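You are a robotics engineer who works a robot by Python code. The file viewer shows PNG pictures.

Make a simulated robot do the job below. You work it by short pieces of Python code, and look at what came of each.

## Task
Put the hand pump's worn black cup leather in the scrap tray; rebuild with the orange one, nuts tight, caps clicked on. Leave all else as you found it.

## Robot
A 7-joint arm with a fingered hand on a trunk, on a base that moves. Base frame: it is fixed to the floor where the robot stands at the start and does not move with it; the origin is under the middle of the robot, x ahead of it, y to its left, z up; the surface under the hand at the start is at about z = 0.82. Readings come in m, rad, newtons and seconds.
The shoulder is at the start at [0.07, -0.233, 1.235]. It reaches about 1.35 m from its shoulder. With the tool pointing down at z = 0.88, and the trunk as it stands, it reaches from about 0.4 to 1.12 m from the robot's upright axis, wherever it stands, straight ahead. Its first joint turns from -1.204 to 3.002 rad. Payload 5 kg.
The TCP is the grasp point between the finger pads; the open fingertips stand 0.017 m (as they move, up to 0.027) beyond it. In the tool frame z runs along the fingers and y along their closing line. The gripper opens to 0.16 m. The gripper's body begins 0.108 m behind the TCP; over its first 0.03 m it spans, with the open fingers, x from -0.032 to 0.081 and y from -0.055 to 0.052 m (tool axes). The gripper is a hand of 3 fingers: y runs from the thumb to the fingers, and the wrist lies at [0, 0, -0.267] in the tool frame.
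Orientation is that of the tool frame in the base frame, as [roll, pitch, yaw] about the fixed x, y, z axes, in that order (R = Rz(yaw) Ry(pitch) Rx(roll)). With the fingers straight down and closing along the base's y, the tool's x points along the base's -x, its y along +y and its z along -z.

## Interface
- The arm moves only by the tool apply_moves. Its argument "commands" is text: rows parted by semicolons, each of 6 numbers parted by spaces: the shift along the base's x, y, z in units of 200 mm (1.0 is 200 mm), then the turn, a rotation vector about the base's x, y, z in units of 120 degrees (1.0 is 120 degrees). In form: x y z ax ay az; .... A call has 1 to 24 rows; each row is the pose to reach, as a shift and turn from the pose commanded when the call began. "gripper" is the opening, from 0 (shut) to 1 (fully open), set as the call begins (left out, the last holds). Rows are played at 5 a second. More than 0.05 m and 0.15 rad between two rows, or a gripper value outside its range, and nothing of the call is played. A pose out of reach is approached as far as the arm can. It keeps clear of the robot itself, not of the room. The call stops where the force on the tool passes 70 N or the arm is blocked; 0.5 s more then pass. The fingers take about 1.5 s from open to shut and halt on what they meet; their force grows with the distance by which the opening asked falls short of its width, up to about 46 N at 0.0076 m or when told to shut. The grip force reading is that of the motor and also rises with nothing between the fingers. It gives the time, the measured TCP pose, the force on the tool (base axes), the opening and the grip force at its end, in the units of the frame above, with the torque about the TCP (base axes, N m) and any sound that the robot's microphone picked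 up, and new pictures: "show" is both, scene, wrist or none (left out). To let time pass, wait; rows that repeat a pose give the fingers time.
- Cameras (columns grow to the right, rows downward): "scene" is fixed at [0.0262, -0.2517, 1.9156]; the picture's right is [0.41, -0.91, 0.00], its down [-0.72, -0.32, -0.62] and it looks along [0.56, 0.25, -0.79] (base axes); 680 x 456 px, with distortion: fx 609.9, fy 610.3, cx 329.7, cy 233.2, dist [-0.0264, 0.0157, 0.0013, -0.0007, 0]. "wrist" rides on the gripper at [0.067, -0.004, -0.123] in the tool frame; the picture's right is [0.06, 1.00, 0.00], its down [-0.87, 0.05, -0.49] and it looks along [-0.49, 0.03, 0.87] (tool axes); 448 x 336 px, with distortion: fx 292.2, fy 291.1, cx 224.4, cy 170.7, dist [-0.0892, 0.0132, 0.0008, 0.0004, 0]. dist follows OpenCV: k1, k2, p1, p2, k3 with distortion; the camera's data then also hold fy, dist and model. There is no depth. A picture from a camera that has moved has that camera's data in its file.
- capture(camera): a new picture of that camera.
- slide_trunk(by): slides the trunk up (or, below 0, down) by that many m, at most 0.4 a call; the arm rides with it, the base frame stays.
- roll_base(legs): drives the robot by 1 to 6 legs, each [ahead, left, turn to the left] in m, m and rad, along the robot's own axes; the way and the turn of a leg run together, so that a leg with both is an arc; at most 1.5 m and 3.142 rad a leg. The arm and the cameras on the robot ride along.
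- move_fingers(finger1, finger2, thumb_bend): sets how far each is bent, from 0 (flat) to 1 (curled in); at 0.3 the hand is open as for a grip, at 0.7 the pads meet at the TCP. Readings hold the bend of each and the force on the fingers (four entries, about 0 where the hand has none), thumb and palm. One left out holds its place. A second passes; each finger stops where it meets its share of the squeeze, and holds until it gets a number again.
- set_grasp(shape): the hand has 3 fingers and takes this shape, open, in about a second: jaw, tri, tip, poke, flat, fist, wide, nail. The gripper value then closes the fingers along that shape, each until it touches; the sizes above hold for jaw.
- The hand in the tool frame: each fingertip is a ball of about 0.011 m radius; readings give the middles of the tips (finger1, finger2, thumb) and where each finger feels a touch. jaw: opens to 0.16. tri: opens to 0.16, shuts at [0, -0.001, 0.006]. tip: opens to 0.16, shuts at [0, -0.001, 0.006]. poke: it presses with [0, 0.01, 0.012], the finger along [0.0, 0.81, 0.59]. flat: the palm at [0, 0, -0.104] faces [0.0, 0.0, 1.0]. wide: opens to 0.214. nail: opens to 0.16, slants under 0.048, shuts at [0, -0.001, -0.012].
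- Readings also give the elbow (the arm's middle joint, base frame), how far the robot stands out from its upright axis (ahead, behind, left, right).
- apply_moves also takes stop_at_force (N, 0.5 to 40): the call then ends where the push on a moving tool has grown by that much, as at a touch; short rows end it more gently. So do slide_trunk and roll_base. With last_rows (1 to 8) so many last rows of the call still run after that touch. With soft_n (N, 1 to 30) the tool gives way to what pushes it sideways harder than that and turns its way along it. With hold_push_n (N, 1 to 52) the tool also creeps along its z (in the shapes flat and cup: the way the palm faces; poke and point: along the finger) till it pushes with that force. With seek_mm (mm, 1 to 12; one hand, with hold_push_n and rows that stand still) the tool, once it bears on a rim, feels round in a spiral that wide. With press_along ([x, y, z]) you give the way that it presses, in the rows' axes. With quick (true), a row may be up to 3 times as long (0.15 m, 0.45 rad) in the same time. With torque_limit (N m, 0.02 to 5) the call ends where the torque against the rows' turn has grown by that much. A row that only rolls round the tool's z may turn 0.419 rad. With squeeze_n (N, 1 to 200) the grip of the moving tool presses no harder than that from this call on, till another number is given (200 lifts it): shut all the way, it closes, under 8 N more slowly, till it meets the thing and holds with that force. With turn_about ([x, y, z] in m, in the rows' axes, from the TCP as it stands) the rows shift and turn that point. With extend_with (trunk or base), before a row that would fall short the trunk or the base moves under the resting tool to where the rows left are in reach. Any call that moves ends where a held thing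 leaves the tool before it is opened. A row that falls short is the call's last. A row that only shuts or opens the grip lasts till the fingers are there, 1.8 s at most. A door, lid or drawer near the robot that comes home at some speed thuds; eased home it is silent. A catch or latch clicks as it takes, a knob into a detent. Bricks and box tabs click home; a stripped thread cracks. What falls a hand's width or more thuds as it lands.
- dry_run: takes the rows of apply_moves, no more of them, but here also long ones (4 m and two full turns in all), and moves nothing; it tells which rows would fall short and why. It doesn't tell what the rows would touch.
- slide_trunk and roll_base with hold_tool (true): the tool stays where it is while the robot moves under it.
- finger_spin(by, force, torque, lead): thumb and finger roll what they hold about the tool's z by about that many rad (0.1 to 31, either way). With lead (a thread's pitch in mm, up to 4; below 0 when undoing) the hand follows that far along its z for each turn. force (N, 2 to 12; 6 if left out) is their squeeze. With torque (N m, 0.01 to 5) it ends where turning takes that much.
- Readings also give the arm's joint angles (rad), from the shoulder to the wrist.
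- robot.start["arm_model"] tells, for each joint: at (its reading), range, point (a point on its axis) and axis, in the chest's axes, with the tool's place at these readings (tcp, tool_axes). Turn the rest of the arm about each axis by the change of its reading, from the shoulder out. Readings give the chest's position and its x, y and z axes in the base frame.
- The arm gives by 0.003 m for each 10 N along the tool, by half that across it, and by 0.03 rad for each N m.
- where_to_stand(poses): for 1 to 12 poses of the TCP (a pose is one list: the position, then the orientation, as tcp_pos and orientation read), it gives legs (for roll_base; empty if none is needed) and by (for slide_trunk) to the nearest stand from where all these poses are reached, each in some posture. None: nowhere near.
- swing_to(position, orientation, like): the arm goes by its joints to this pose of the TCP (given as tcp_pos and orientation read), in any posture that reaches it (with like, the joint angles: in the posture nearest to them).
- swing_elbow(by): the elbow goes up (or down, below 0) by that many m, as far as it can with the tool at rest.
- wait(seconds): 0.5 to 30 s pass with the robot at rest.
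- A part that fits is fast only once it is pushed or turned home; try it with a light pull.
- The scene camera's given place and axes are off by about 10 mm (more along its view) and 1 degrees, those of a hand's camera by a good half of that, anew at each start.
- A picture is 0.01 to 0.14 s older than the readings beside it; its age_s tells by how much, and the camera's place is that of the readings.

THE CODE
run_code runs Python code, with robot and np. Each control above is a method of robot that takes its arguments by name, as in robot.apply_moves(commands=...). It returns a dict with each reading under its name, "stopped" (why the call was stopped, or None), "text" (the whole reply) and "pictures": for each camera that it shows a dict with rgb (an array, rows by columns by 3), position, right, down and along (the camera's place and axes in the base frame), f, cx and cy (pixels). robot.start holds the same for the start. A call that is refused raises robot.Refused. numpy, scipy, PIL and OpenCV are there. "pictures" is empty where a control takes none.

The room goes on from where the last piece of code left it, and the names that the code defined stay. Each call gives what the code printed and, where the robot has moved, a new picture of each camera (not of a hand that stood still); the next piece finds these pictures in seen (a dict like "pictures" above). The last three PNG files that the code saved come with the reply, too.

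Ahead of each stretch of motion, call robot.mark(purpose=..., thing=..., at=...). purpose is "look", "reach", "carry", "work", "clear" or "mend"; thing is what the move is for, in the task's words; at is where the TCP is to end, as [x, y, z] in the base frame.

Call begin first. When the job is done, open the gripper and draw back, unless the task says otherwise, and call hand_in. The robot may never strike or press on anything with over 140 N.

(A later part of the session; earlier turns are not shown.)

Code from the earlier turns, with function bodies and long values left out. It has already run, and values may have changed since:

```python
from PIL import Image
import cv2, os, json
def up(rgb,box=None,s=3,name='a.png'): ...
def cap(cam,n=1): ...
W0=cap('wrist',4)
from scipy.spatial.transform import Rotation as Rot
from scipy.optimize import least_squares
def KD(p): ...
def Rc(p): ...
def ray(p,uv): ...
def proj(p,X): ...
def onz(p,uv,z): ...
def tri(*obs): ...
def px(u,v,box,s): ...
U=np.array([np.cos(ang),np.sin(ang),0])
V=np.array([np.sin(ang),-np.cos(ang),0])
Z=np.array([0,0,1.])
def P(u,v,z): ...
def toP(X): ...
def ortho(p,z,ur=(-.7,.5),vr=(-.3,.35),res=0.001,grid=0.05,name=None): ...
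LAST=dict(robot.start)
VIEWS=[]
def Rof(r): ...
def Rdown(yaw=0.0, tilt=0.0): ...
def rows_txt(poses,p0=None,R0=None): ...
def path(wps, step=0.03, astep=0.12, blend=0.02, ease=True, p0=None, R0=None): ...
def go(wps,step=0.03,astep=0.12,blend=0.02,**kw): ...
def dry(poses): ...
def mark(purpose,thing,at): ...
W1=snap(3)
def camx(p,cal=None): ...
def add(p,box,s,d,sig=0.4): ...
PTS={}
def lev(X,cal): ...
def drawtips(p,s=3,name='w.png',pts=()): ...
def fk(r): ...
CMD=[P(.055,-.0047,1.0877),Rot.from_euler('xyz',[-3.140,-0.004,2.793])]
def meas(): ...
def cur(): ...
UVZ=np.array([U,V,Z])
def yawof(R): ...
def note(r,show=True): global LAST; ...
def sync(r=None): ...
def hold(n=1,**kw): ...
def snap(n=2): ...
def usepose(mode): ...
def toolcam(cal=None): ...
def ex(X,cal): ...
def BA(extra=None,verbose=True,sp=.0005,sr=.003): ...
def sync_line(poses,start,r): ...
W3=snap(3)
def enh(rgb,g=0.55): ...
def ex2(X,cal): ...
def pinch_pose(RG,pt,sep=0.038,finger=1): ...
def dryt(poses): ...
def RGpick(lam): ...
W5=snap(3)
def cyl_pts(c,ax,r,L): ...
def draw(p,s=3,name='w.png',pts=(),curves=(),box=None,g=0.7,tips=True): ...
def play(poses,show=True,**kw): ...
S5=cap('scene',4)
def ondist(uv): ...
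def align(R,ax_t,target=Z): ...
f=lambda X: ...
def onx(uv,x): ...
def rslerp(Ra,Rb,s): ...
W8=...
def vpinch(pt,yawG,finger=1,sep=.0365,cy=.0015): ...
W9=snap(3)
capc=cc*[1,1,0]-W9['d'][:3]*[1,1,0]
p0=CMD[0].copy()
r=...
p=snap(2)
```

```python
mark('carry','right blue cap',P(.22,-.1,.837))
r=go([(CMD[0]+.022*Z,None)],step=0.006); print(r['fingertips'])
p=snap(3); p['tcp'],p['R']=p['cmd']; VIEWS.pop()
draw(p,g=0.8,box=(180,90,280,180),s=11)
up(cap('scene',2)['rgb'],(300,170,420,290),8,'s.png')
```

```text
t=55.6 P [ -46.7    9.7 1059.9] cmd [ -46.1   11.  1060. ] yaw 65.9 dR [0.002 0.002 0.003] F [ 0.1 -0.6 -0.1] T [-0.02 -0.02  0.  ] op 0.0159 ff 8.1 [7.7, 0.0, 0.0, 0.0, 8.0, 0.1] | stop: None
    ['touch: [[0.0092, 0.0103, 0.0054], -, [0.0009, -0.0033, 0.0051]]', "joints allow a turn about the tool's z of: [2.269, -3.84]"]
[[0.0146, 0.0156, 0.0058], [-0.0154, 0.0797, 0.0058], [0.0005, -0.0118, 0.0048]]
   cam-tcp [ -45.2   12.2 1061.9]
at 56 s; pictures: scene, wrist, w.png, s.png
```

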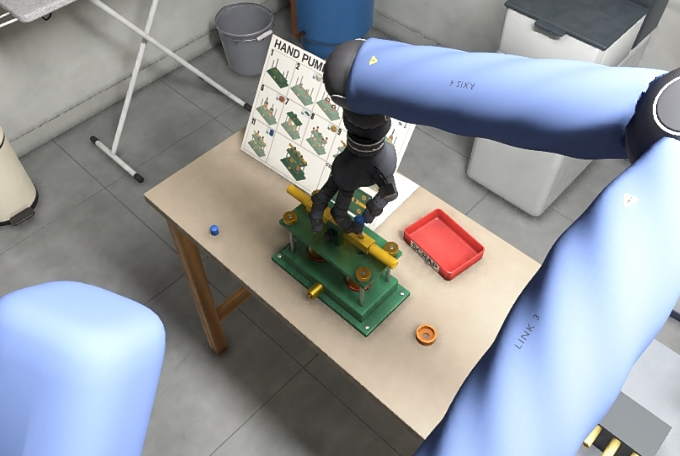

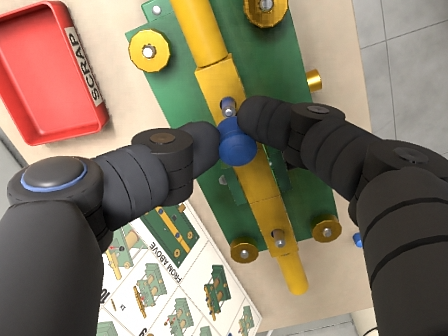

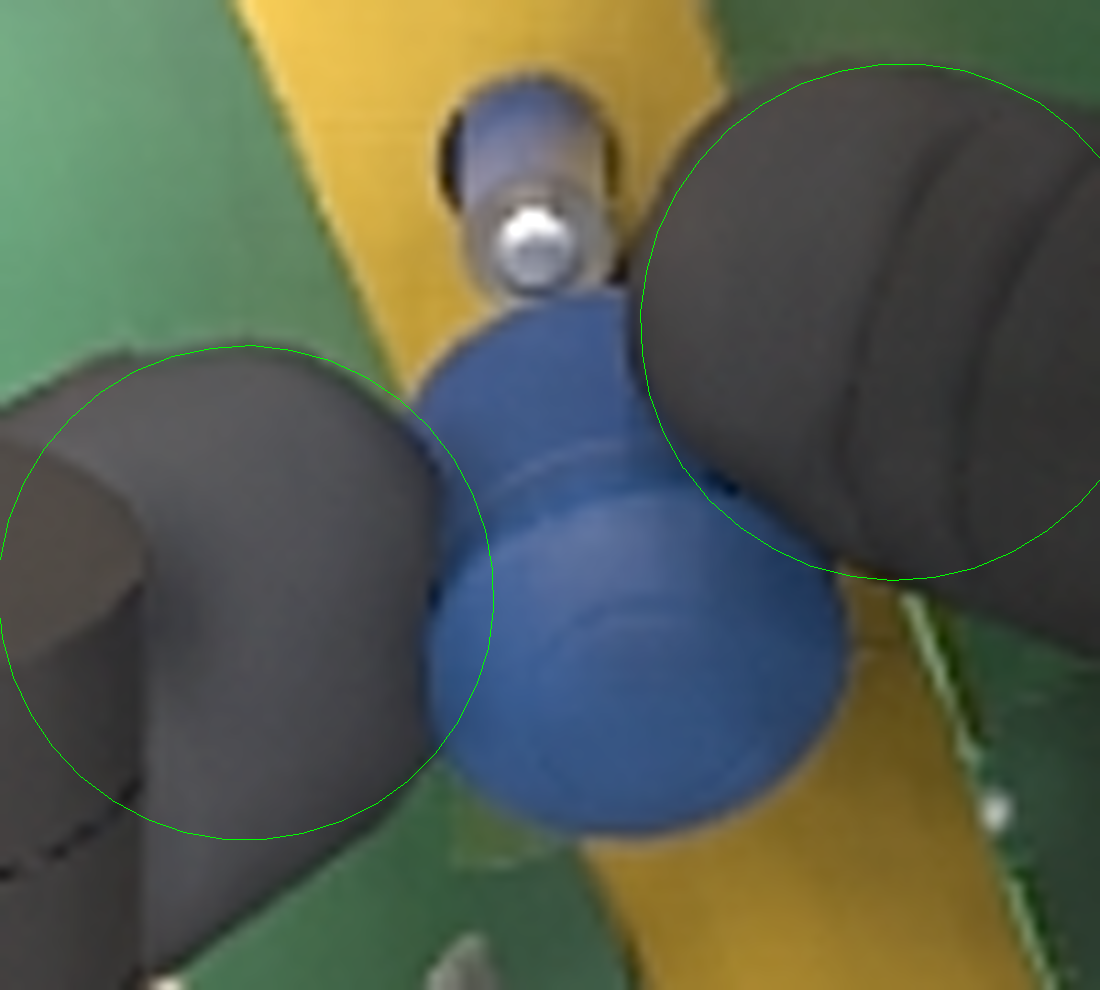

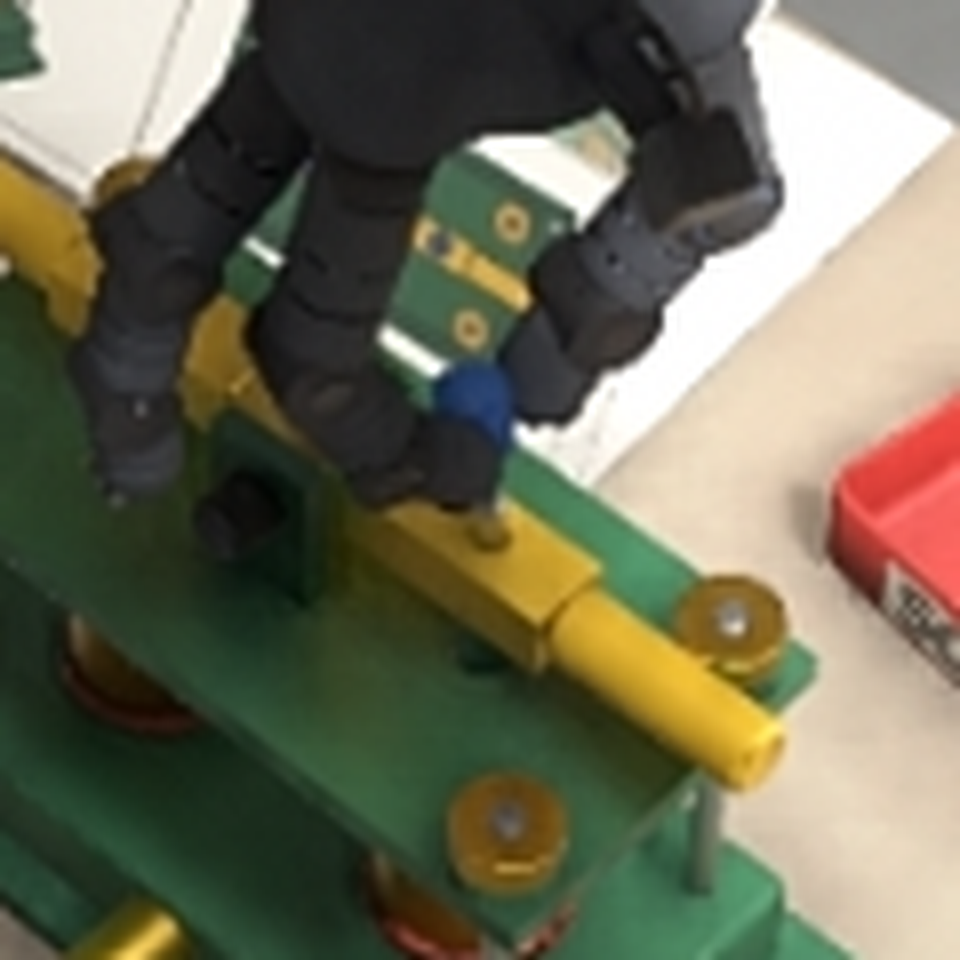

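```python
def fit_circles(cam,groups,c0,ax0,prior=None):
    # groups: list of (height along axis, radius, [uv...]); returns base centre and axis
    def f(x):
        ax=ax0+x[3]*e1+x[4]*e2; ax=ax/np.linalg.norm(ax); res=[]
        a=np.cross(ax,e1);a/=np.linalg.norm(a);b=np.cross(ax,a); q=np.linspace(0,2*np.pi,240)[:,None]
        for h,rad,uvs in groups:
            cv=proj(cam,x[:3]+ax*h+rad*(a*np.cos(q)+b*np.sin(q)))
            for uv in uvs:
                A=cv[:-1];B=cv[1:];d=B-A;s=np.clip(((uv-A)*d).sum(1)/((d*d).sum(1)+1e-12),0,1); e=uv-(A+s[:,None]*d); i=np.argmin((e*e).sum(1))
                res.append(np.linalg.norm(e[i])*np.sign(d[i,0]*e[i,1]-d[i,1]*e[i,0])/0.4)
        if prior: res+=list(prior(x[:3],ax))
        return np.array(res)
    ax0=np.array(ax0,float); e1=np.cross(ax0,[.3,.9,.1]); e1/=np.linalg.norm(e1); e2=np.cross(ax0,e1)
    s=least_squares(f,np.r_[c0,0,0],x_scale=[.001]*3+[.05]*2); ax=ax0+s.x[3]*e1+s.x[4]*e2
    print('fit rms %.2f'%np.sqrt(np.mean(s.fun**2))); return s.x[:3],ax/np.linalg.norm(ax)
pp=lambda L,box,s:[np.array(px(*uv,box,s)) for uv in L]
tc=toolcam()
cb,cax=fit_circles(tc,[(0,.009,pp([(415,400),(470,330),(540,298),(600,290)],(180,90),11)),(.017,.009,pp([(424,660),(470,780),(620,838),(760,790),(848,650),(640,490),(500,540)],(180,90),11))],np.array([.008,.002,.014]),[-.15,0.1,-1],prior=lambda c,a:[(c[2]-.014)/.002])
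print(cb*1000,cax)
capG=dict(c=cb,ax=cax)
Rs=align(CMD[1],cax)
print([(UVZ@Rs.apply(np.array(q)-cb)*1000).round(1) for q in LAST['fingertips']])
f=lambda X:(X-Rs.apply(capG['c']),Rs)
ps=path([(P(-.12,-.07,1.06),None),f(P(-.205,-.105,1.0)),f(P(-.205,-.105,.835))],step=.04,blend=.03)
t=dryt(ps); print(len(ps),t)
if t.startswith('every'):
    mark('carry','right blue cap',f(P(-.205,-.105,.82))[0])
    r=play(ps); print(r['fingertips'])
    p=snap(2); p['tcp'],p['R']=p['cmd']; VIEWS.pop()
    draw(p,curves=cyl_pts(p['tcp']+p['R'].apply(cb),p['R'].apply(cax),.009,.017),g=0.8,box=(140,60,320,200),s=6)
```

```text
fit rms 0.33
[ 3.9496  3.4669 14.1157] [-0.1427  0.1039 -0.9843]
[array([ -6.1, -15.1,   7.9]), array([ 46.6, -61.1,  18.9]), array([-4.6, 15.7,  8.1])]
11 every row is in reach
t=58.4 P [-205.8  -99.4  850.5] cmd [-205.3  -99.7  849.1] yaw 65.8 dR [0.001 0.002 0.008] F [-0.2 -0.2 -0.7] T [-0.02 -0.02  0.01] op 0.0158 ff 7.6 [7.5, 0.0, 0.0, 0.0, 7.5, 0.0] | stop: None
    ['touch: [[0.0091, 0.0098, 0.005], -, [0.0013, -0.0031, 0.0047]]', "joints allow a turn about the tool's z of: [2.269, -3.665]"]
[[0.0146, 0.0156, 0.0058], [-0.0154, 0.0797, 0.0058], [0.0005, -0.0118, 0.0048]]
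   cam-tcp [-205.2  -98.4  851.7]
at 58 s; pictures: scene, wrist, w.png
```

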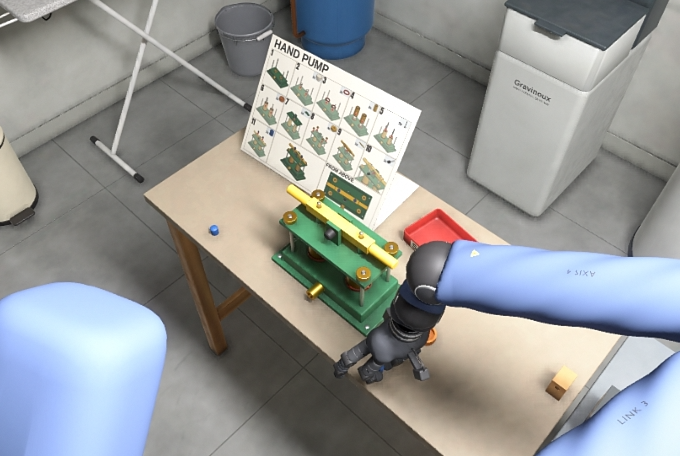

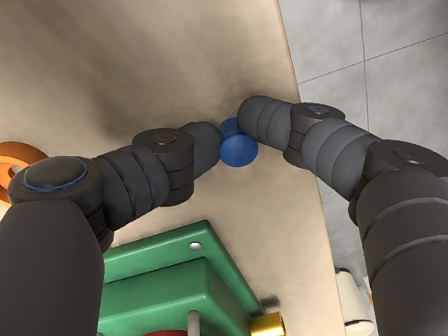

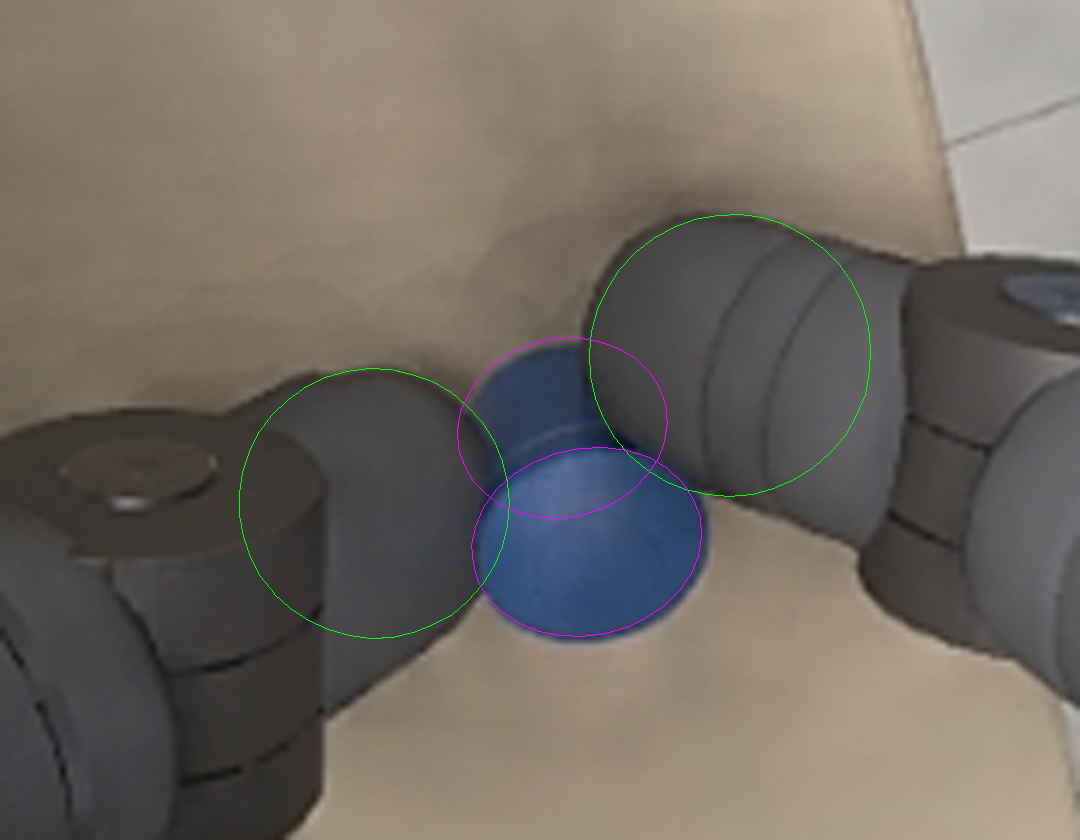

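```python
r=go([(CMD[0]-0.018*Z,None)],step=0.003,stop_at_force=1.8)
print('cap base',toP(CMD[0]+CMD[1].apply(capG['c']))*1000)
mark('clear','right blue cap',CMD[0]+0.05*Z)
r=note(robot.move_fingers(finger1=0.64,thumb_bend=0.64)); print(r['fingertips'])
p=cap('wrist',1); up(enh(p['rgb'],.8),(140,60,320,200),5,'w1.png')
r=go([(CMD[0]+0.04*Z,None)],step=0.015)
W10=snap(2); W10['tcp'],W10['R']=W10['cmd']
draw(W10,curves=cyl_pts(P(-.205,-.105,.820),Z,.009,.017),g=0.8,pts=list(PTS.values()))
S6=cap('scene',4); up(S6['rgb'],(265,175,420,345),7,'s.png')
```

```text
t=60.0 P [-205.7 -100.6  840.3] cmd [-205.3  -99.7  840.3] yaw 65.8 dR [-0.    -0.     0.008] F [-0.4  0.1  1.9] T [-0.   -0.03 -0.02] op 0.0157 ff 8.1 [7.4, 0.0, 0.0, 0.0, 8.9, 0.0] | stop: stopped in row 5: the force on the tool changed by as much as was asked; the commanded pose now lies on the row's line, as far along as the tool got
    ['touch: [[0.0085, 0.0099, 0.0053], -, [0.0016, -0.0054, 0.0075]]', "joints allow a turn about the tool's z of: [2.269, -3.665]", "stopped in row 5: the force on the tool changed by as much as was asked; the commanded pose now lies on the row's line, as far along as the tool got"]
cap base [-205.     -105.      826.2025]
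t=61.3 P [-205.3  -99.2  842.2] cmd [-205.3  -99.7  840.3] yaw 65.8 dR [-0.002  0.     0.009] F [ 0.9 -1.   4.9] T [-0.05 -0.04  0.  ] op 0.0357 ff 2.4 [0.1, 0.0, 0.1, 0.0, 4.4, 0.0] | stop: None
    ['mean force: [-0.34, 0.26, 1.5]', 'touch: [-, -, [0.0073, -0.027, 0.0178]]']
[[0.0149, 0.0233, 0.0059], [-0.0154, 0.0797, 0.0058], [0.0002, -0.0249, 0.0047]]
t=62.6 P [-204.5  -99.9  880.7] cmd [-205.3  -99.7  880.3] yaw 65.7 dR [0.002 0.002 0.007] F [ 0.7 -0.6 -0.4] T [ 0.01 -0.03  0.02] op 0.0341 ff 0.0 [0.1, 0.1, 0.1, 0.0, 0.0, 0.0] | stop: None
    ["joints allow a turn about the tool's z of: [2.094, -3.665]"]
   cam-tcp [-204.5  -97.9  881.4]
at 63 s; pictures: scene, wrist, w1.png, w.png, s.png
```

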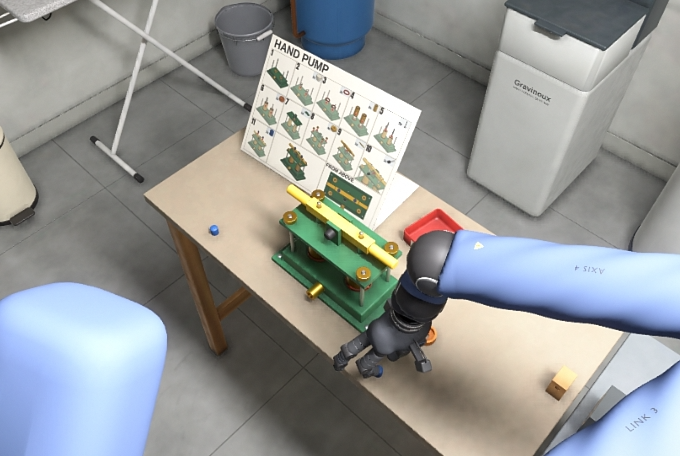

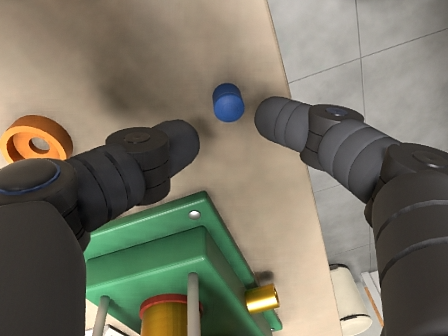

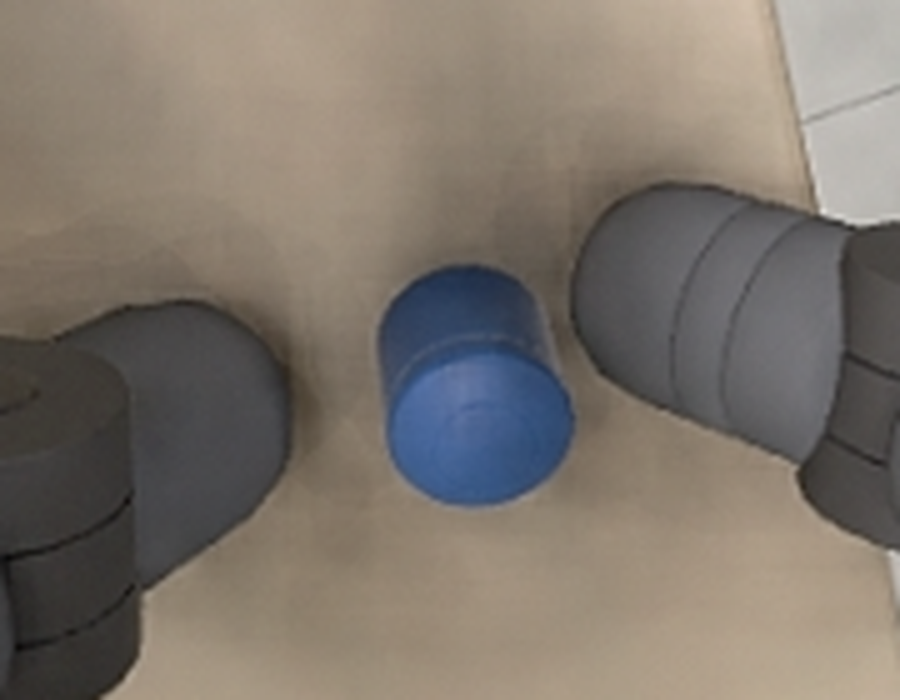

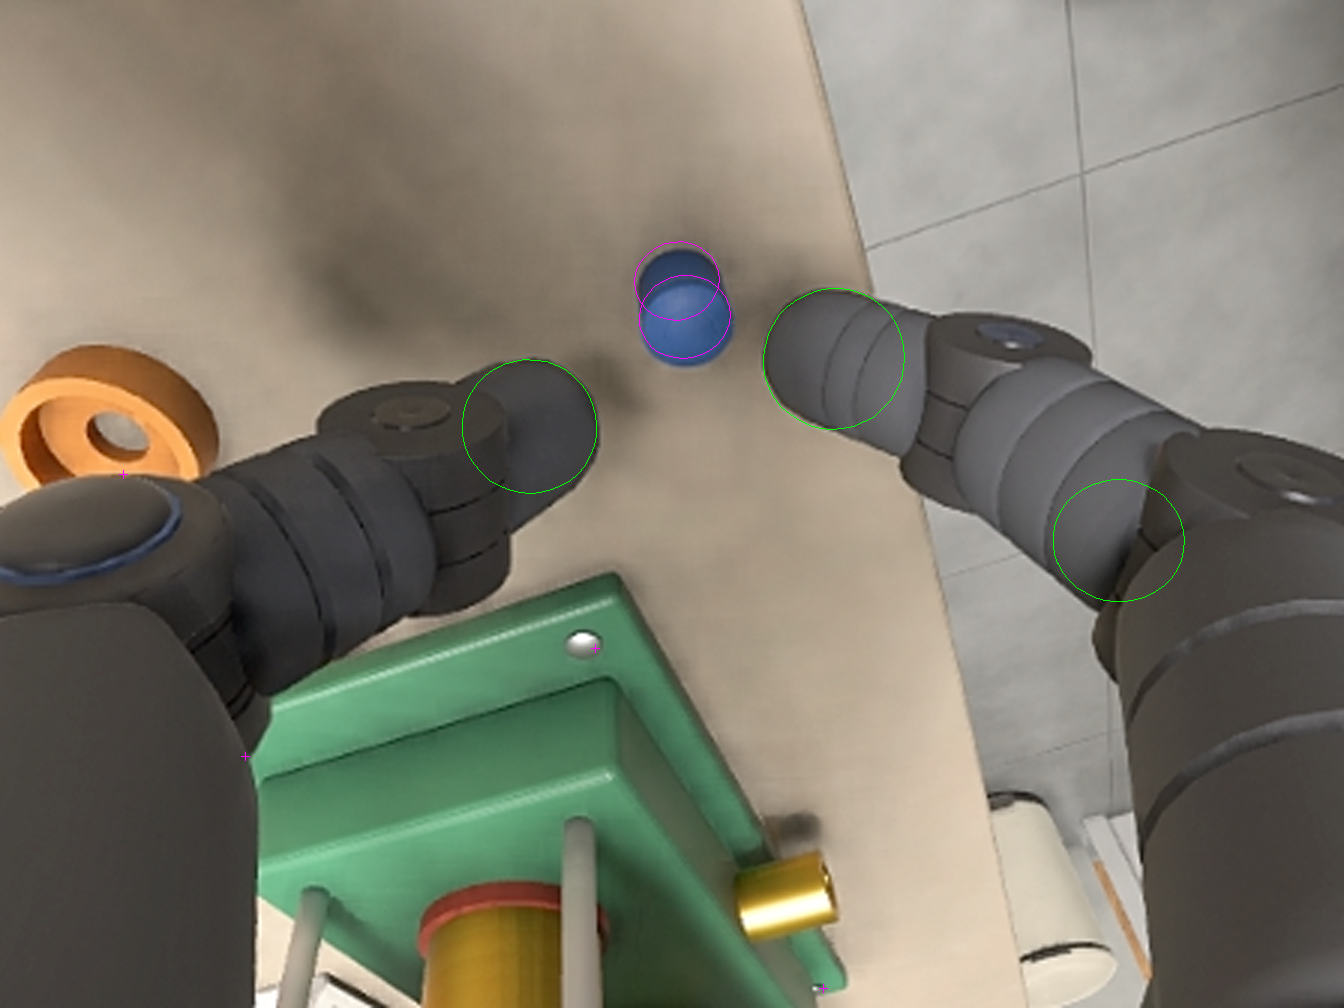

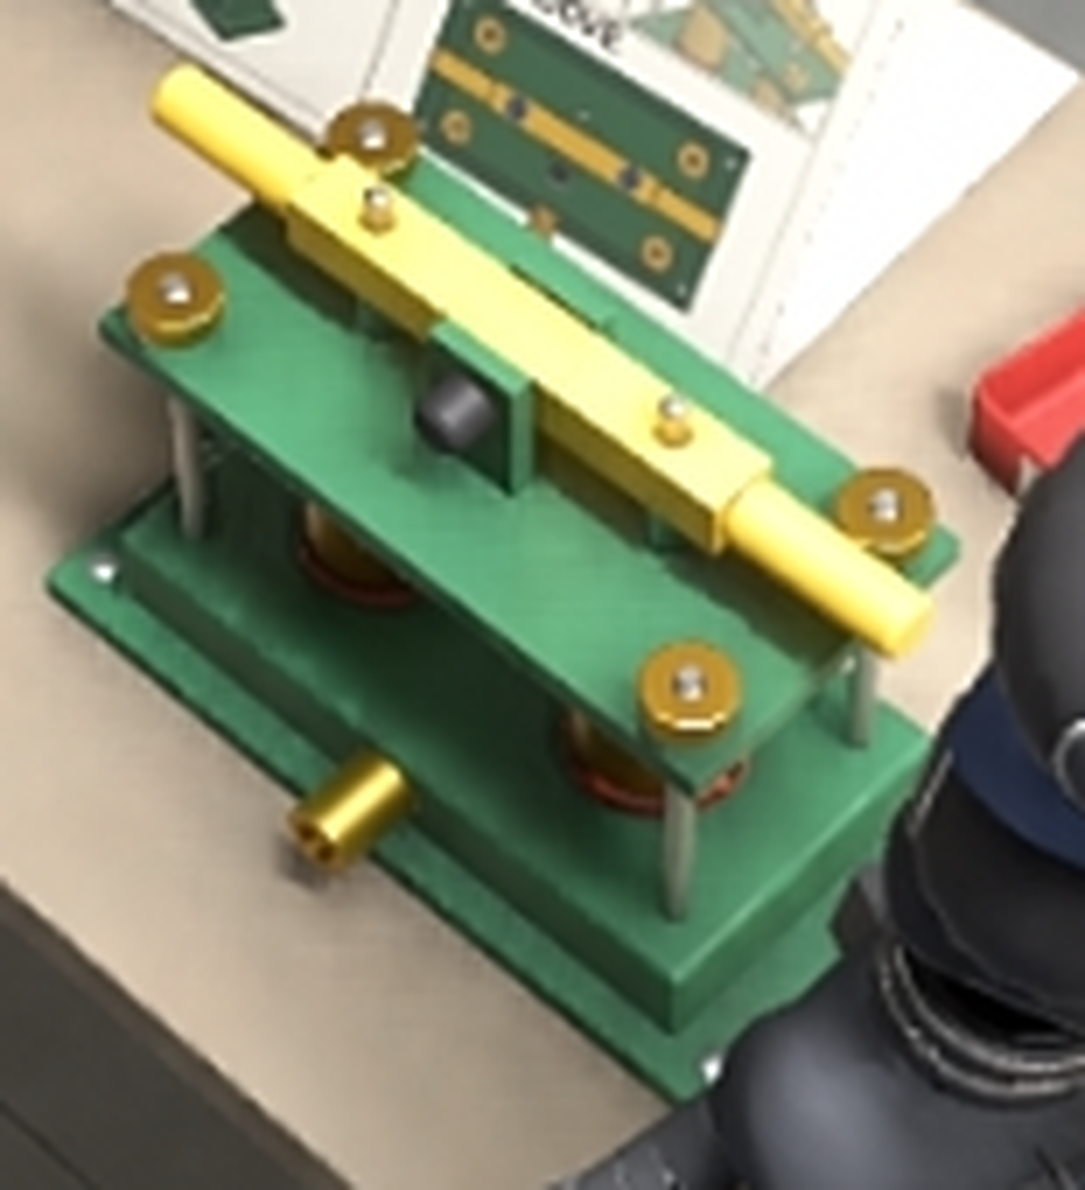

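```python
add(W10,(0,0),3,dict(sNR=(584,643),sNL=(820,988)),0.6)
BA(ex2,sp=.0007)
def frame_from_studs():
    A,B,C,D=[PTS[k] for k in 'ABCD']; c=(A+B+C+D)/4; u=(A+B-C-D); u[2]=0; v=(B+D-A-C); v[2]=0
    return toP(c)*1000,np.degrees(np.arctan2(u@V,u@U)),np.linalg.norm(u)/2,np.linalg.norm(v)/2
print(frame_from_studs())
def multi(views,curves=(),pts=(),center=None,half=30,s=7,name='m.png',cols=3,g=0.6):
    tiles=[]
    for w in views:
        uv=proj(camx(w),center); x0,y0=int(uv[0])-half,int(uv[1])-half
        H,Wd=w['rgb'].shape[:2]; x0=min(max(x0,0),Wd-2*half); y0=min(max(y0,0),H-2*half)
        draw(w,s,'_t.png',pts,curves,(x0,y0,x0+2*half,y0+2*half),g,tips=False); tiles.append(np.array(Image.open('_t.png'))); print((x0,y0),end=' ')
    while len(tiles)%cols: tiles.append(np.zeros_like(tiles[0]))
    os.remove('_t.png')
    Image.fromarray(np.vstack([np.hstack(tiles[i:i+cols]) for i in range(0,len(tiles),cols)])).save(name); print()
kn=P(.0032,-.016,1.003)
multi([W0,W1,W3,W5,W8,W9],curves=cyl_pts(kn,-V,.009,.016),pts=[kn+0.043*V],center=kn-.004*V,half=32)
up(S5['rgb'],(535,355,590,410),18,'s.png')
```

```text
rms 0.63 w [-0.005   0.0004 -0.001   0.0072 -0.0207 -0.0016] +- [0.0008 0.0006 0.0015 0.0028 0.0025 0.0036] s [ 0.0009 -0.0014  0.0052  0.0076  0.0003 -0.0067]
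  view [-0.4  0.  -0.2] [ 0.0011 -0.001  -0.0005]
  view [ 0.2 -0.6  0.6] [ 0.0018 -0.0003  0.0012]
  view [ 0.3 -0.2 -0.2] [0.     0.0008 0.0021]
  view [0.1 0.2 0. ] [-0.0006 -0.0005 -0.0011]
  view [ 0.6  0.1 -0.2] [-0.0007  0.0002 -0.0006]
  view [-0.7 -1.  -0. ] [ 0.0013 -0.0003 -0.0004]
  view [-0.7  0.3 -0. ] [0.0003 0.0001 0.0017]
  view [-0.   1.6  0.1] [-0.0036 -0.003  -0.0015]
  view [0.2 0.1 0.5] [ 0.0004  0.0011 -0.0002]
  view [ 0.3 -0.4 -0. ] [ 0.0003 -0.0006 -0.0002]
A [101.4 -34.  984.4] +- [0.7 0.6 1.2] [0.3, 0.2, 0.3, 0.1, 0.5, 0.3, 0.4, 0.4, 0.2]
B [101.6  46.7 984.5] +- [0.7 0.6 1.2] [0.4, 0.3, 0.6, 0.1, 0.5, 0.0]
C [-95.5 -33.8 984.4] +- [0.7 0.7 1.2] [0.6, 0.1, 0.4, 0.3, 0.1]
D [-95.7  46.6 984.5] +- [0.7 0.7 1.2] [0.3, 0.2, 0.3, 1.0, 0.3, 0.2]
capL [  58.1    6.  1030.7] +- [1.  0.5 2.2] [0.6, 0.1, 0.4, 0.2, 0.6]
capR [ -52.2    6.1 1031.1] +- [0.7 0.8 1.5] [0.1, 0.2, 0.3, 0.6]
cup [-220.7   20.1  837.7] +- [1.1 1.7 2.8] [0.0, 0.8, 0.7, 0.1]
eL [  18.6  -13.9 1016. ] +- [0.6 0.5 1.3] [0.5, 0.1, 0.3, 0.7, 0.2, 0.8, 0.4, 0.4]
eR [ -12.7  -13.6 1016.6] +- [0.6 0.5 1.3] [0.5, 0.1, 0.5, 0.1, 0.4, 0.3, 0.2]
lFL [  83.3   16.9 1014.1] +- [0.7 0.6 1.6] [0.1, 0.3, 0.2, 0.1]
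lFR [ -77.3   17.8 1011.9] +- [1.  1.  2.2] [0.1, 0.4]
lNL [  83.1   -5.9 1012.9] +- [0.6 0.6 1. ] [0.3, 0.6, 1.4, 0.9, 0.8]
lNR [ -77.5   -4.6 1011.2] +- [0.7 0.8 1.7] [0.2, 0.3, 0.2]
pNL [118.4 -49.  968. ] +- [0.8 0.7 1.5] [0.8, 0.4, 0.8, 0.2, 0.3, 0.2, 0.1]
pNR [-112.3  -48.5  968. ] +- [0.8 0.9 1.5] [0.2, 0.1, 0.3]
rodL [  58.7    5.5 1026.8] +- [0.6 0.5 1.3] [0.1, 0.4, 0.3, 0.5]
sFR [-125.9   61.7  835.2] +- [1.4 1.  3.6] [0.1, 0.2]
sNL [132.  -49.7 835.8] +- [1.  0.9 1.4] [0.5, 0.2, 1.0, 0.2, 0.1, 0.4, 0.1, 0.5, 0.3]
sNR [-126.   -49.3  835.7] +- [0.8 0.8 1.3] [0.4, 0.2, 0.6, 0.3, 0.3, 0.5]
(array([  2.9509,   6.3646, 984.4459]), np.float64(0.006114220317741174), np.float64(0.1970987350132499), np.float64(0.08052185644836228))
(149, 72) (122, 41) (97, 44) (216, 0) (294, 33) (258, 131)
at 63 s; pictures: m.png, s.png
```

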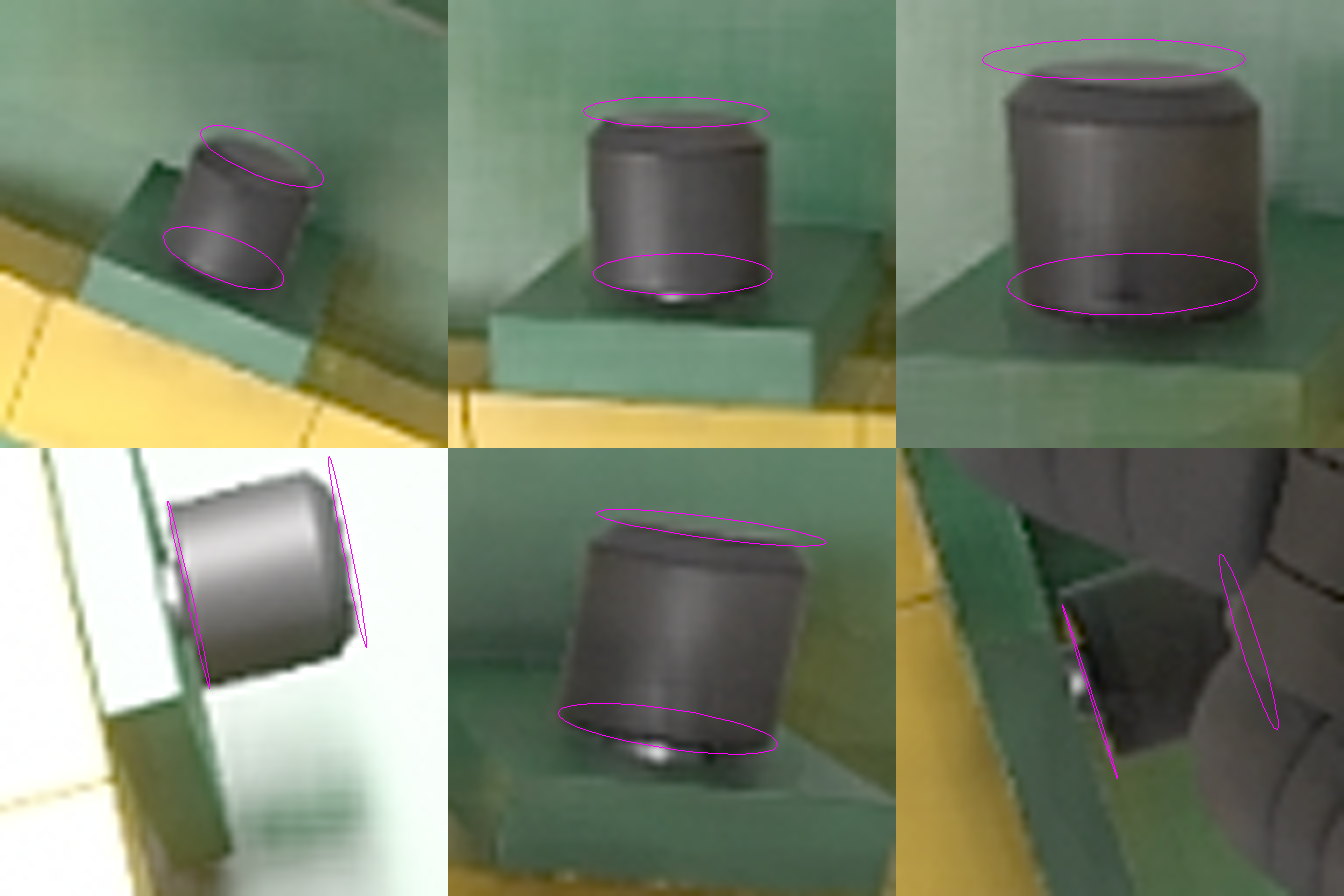

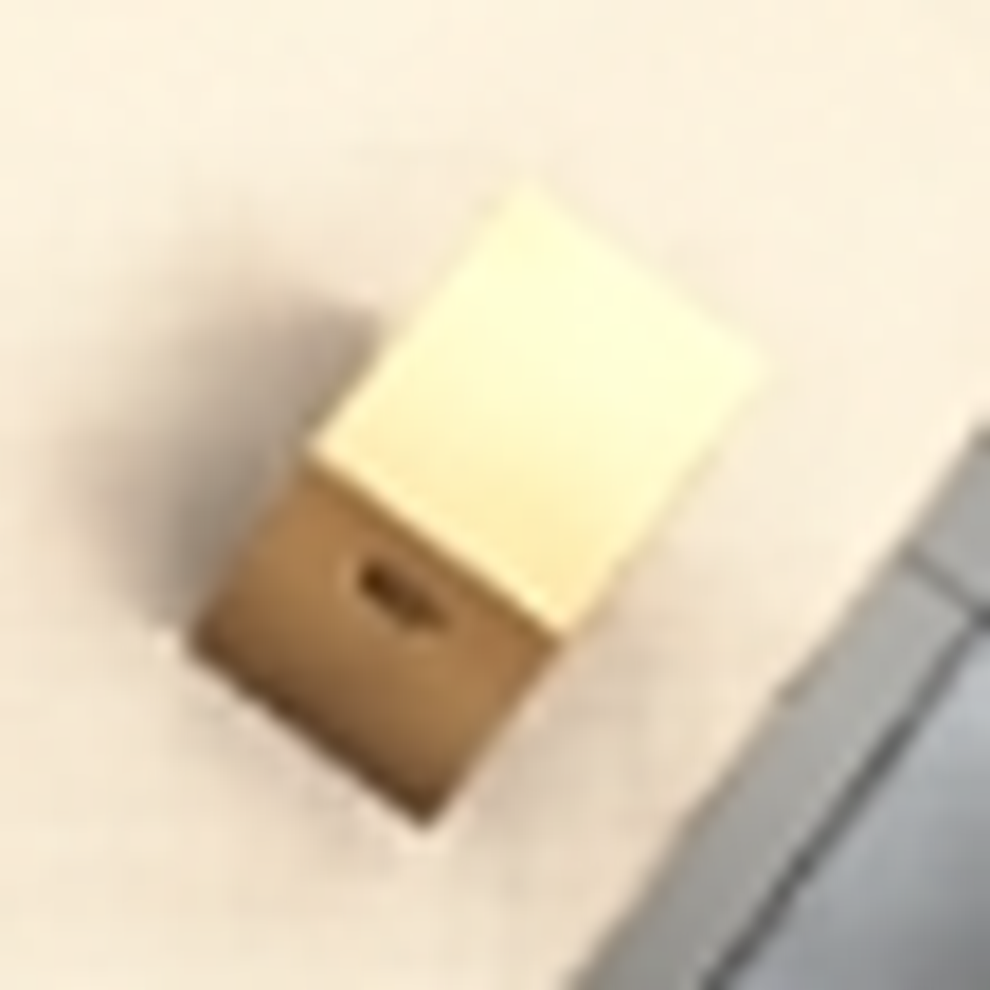

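```python
def ex2(X,cal): return np.r_[ex(X,cal),(X['lNL'][2]-1.0114)/.0006]
BA(ex2,sp=.0007,verbose=False); print(frame_from_studs()); print({k:(toP(PTS[k])*1000).round(1) for k in ('eL','eR','pNL','pNR','sNR','rodL','cup')})
cs=camx(S5); b=(535,355)
bl,br=[onz(cs,px(*uv,b,18),0.821) for uv in ((185,645),(430,832))]; print(toP(bl),toP(br))
def onplane(cam,uv,p0,nrm):
    o,d=ray(cam,uv); return o+d*((p0-o)@nrm)/(d@nrm)
for uv in ((310,450),(565,642),(397,594)): print(toP(onplane(cs,px(*uv,b,18),(bl+br)/2,V)))
for uv in ((525,175),(770,365)): print(toP(onz(cs,px(*uv,b,18),0.872)))
kn=P(.0030,-.0152,1.0010)
multi([W0,W1,W3,W5,W8,W9],curves=cyl_pts(kn,-V,.009,.014),pts=[kn+0.043*V],center=kn-.004*V,half=32)
```

```text
rms 0.62 w [-0.0054  0.0003 -0.      0.0069 -0.0204 -0.0011] +- [0.0007 0.0006 0.0014 0.0027 0.0025 0.0036] s [ 0.0016 -0.0013  0.0036  0.0078  0.0004 -0.0071]
(array([  2.9669,   6.6143, 983.5015]), np.float64(0.04061709380481285), np.float64(0.1969712308035259), np.float64(0.0804744267102289))
{'eL': array([  18.5,  -13.6, 1015. ]), 'eR': array([ -12.7,  -13.3, 1015.6]), 'pNL': array([118.4, -48.6, 967.1]), 'pNR': array([-112.2,  -48.2,  967.1]), 'sNR': array([-125.9,  -49.1,  834.9]), 'rodL': array([  58.6,    5.8, 1025.8]), 'cup': array([-220.5,   20.1,  836.8])}
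[-0.459   0.0878  0.821 ] [-0.4888  0.0874  0.821 ]
[-0.4588  0.0876  0.8692]
[-0.4887  0.0876  0.8685]
[-0.4732  0.0876  0.8562]
[-0.459  0.128  0.872]
[-0.4884  0.1266  0.872 ]
(149, 72) (122, 42) (98, 44) (215, 0) (293, 34) (257, 130)
at 63 s; pictures: m.png
```

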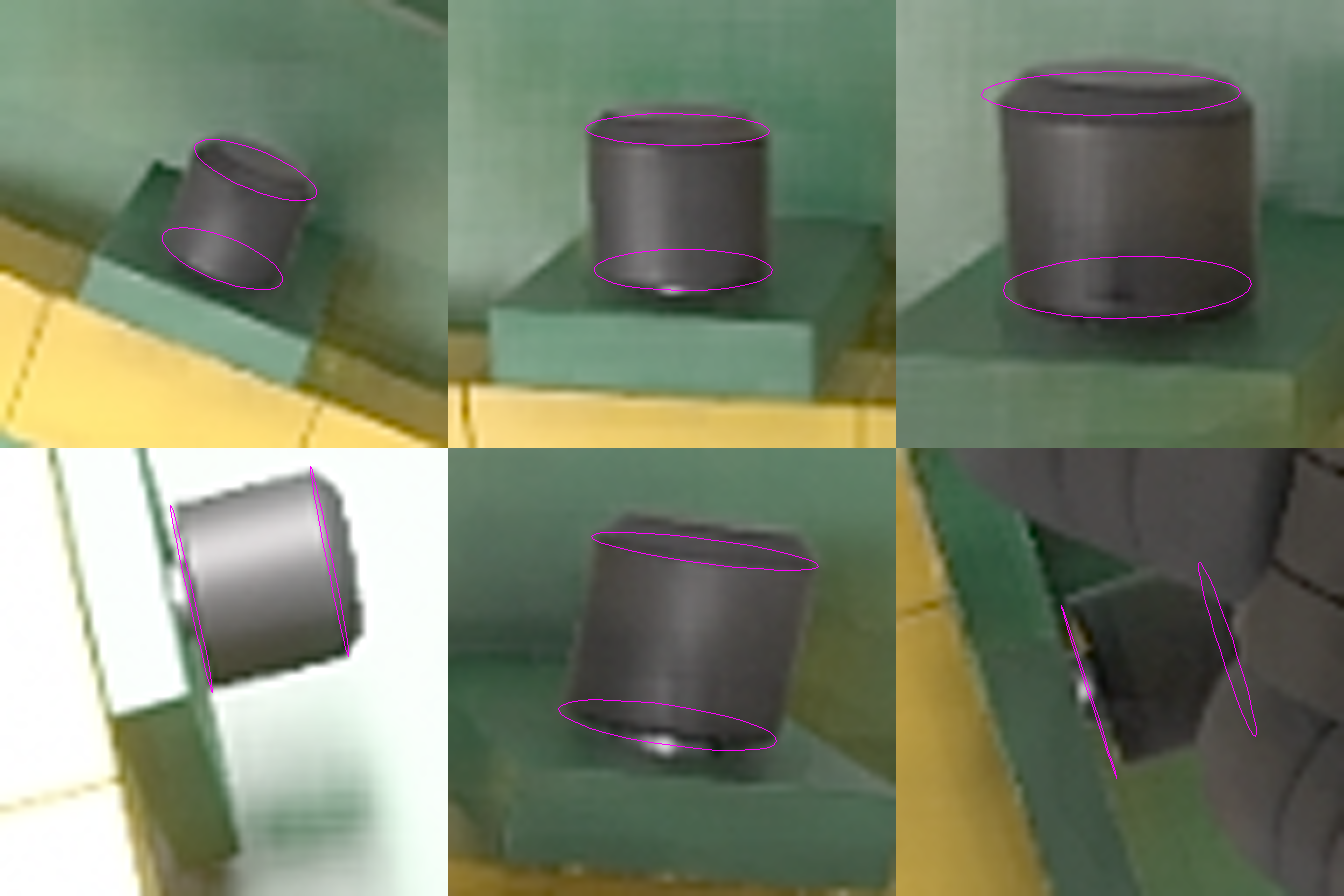

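```python
KN=P(.0030,-.0243,1.0010)
tg=vpinch(KN,0.,finger=2,cy=0.0005); print(toP(tg[0]),yawof(tg[1]))
mark('reach','pivot pin',tg[0])
ps=path([(P(-.19,-.11,1.04),rslerp(CMD[1],tg[1],.5)),(tg[0]+.04*Z-.02*V-.03*U,tg[1]),(tg[0]+.022*Z,tg[1])],step=.04,blend=.025)
t=dryt(ps); print(len(ps),t)
if t.startswith('every'):
    r=play(ps,gripper=0.17,squeeze_n=14); print(r['fingertips'])
    W11=snap(3); W11['tcp'],W11['R']=W11['cmd']
    draw(W11,curves=cyl_pts(kn,-V,.0088,.014),g=0.7,pts=list(PTS.values()))
```

```text
[-0.0005 -0.0309  1.0065] 24.265085902683296
11 every row is in reach
t=65.4 P [   0.6  -31.5 1026.8] cmd [  -0.5  -30.9 1028.5] yaw 24.5 dR [0.    0.001 0.004] F [ 0.2 -0.1  0. ] T [0.03 0.04 0.02] op 0.0282 ff 0.0 [0.1, 0.0, 0.0, 0.0, 0.0, 0.0] | stop: None
    ["joints allow a turn about the tool's z of: [1.396, -4.712]"]
[[0.0147, 0.0244, 0.0066], [-0.015, 0.0239, 0.0059], [0.0005, -0.0263, 0.0056]]
   cam-tcp [   0.2  -30.3 1028.8]
at 65 s; pictures: scene, wrist, w.png
```

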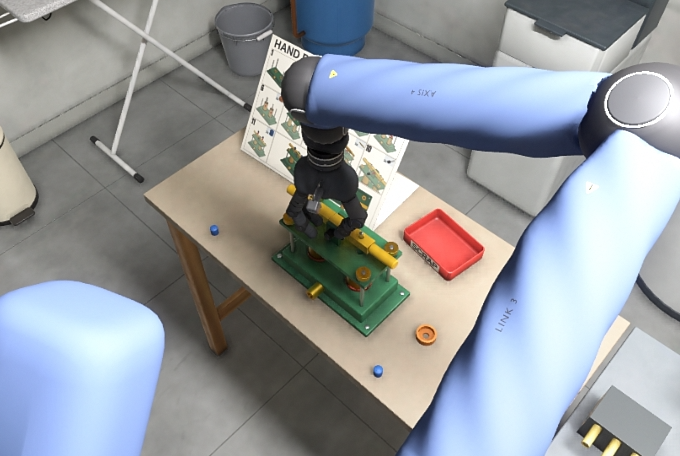

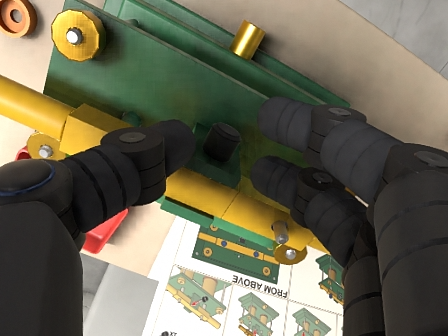

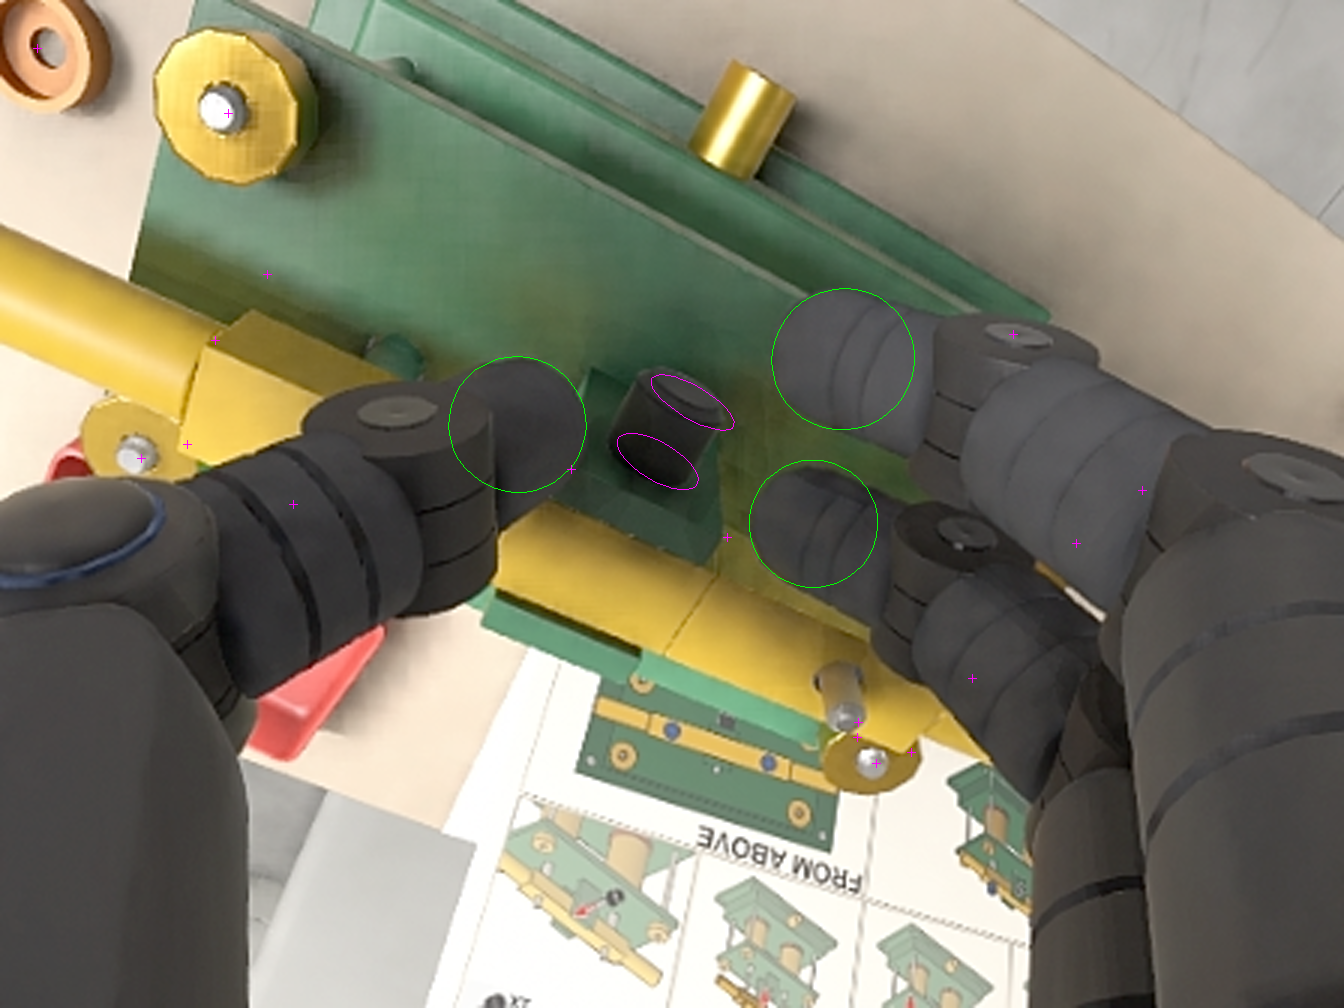

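```python
def loc(w,d,box=(0,0),s=3,sp=.001,sr=.003,keep=True,sig=0.5):
    ks=list(d); uv=np.array([px(*d[k],box,s) for k in ks]); X=np.array([PTS[k] for k in ks])
    def f(x):
        v=dict(w); v['tcp']=w['cmd'][0]+x[:3]; v['R']=Rot.from_rotvec(x[3:])*w['cmd'][1]
        return np.r_[((np.atleast_2d(proj(camx(v),X))-uv)/sig).ravel(),x[:3]/sp,x[3:]/sr]
    s_=least_squares(f,np.zeros(6),x_scale=.001); x=s_.x
    w['tcp']=w['cmd'][0]+x[:3]; w['R']=Rot.from_rotvec(x[3:])*w['cmd'][1]; w['d']=x
    print('loc d',(UVZ@x[:3]*1000).round(1),(UVZ@x[3:]).round(4),'res px',(s_.fun[:-6]*sig).round(1))
    if keep: add(w,box,s,d,sig)
    return x[:3]
d=loc(W11,dict(C=(218,108),D=(134,455),B=(872,763),cup=(33,46)))
draw(W11,curves=cyl_pts(kn,-V,.0088,.014),g=0.5,pts=list(PTS.values()),box=(170,100,270,200),s=9,name='w0.png')
r=go([(tg[0]-d+.008*Z,None),(tg[0]-d,None)],step=.005,blend=.004,stop_at_force=2.5)
W12=snap(3); W12['tcp'],W12['R']=W12['cmd'][0]+d,W12['cmd'][1]
draw(W12,curves=cyl_pts(kn,-V,.0088,.014),g=0.5,pts=list(PTS.values())+[KN],box=(140,80,320,220),s=6)
```

```text
loc d [ 1.7  0.2 -0.4] [-0.0001 -0.0015 -0.0002] res px [ 0.4  0.2 -0.2  0.1  0.1 -0.2 -0.2 -0.1]
t=67.1 P [  -1.5  -32.3 1008.3] cmd [  -2.3  -31.1 1006.9] yaw 24.6 dR [-0.001  0.003  0.006] F [ 0.2  0.2 -0.2] T [-0.   -0.04  0.02] op 0.0282 ff 0.0 [0.1, 0.1, 0.0, 0.0, 0.0, 0.0] | stop: None
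    ["joints allow a turn about the tool's z of: [1.396, -4.712]"]
   cam-tcp [  -0.9  -29.9 1008.8]
at 67 s; pictures: scene, wrist, w0.png, w.png
```

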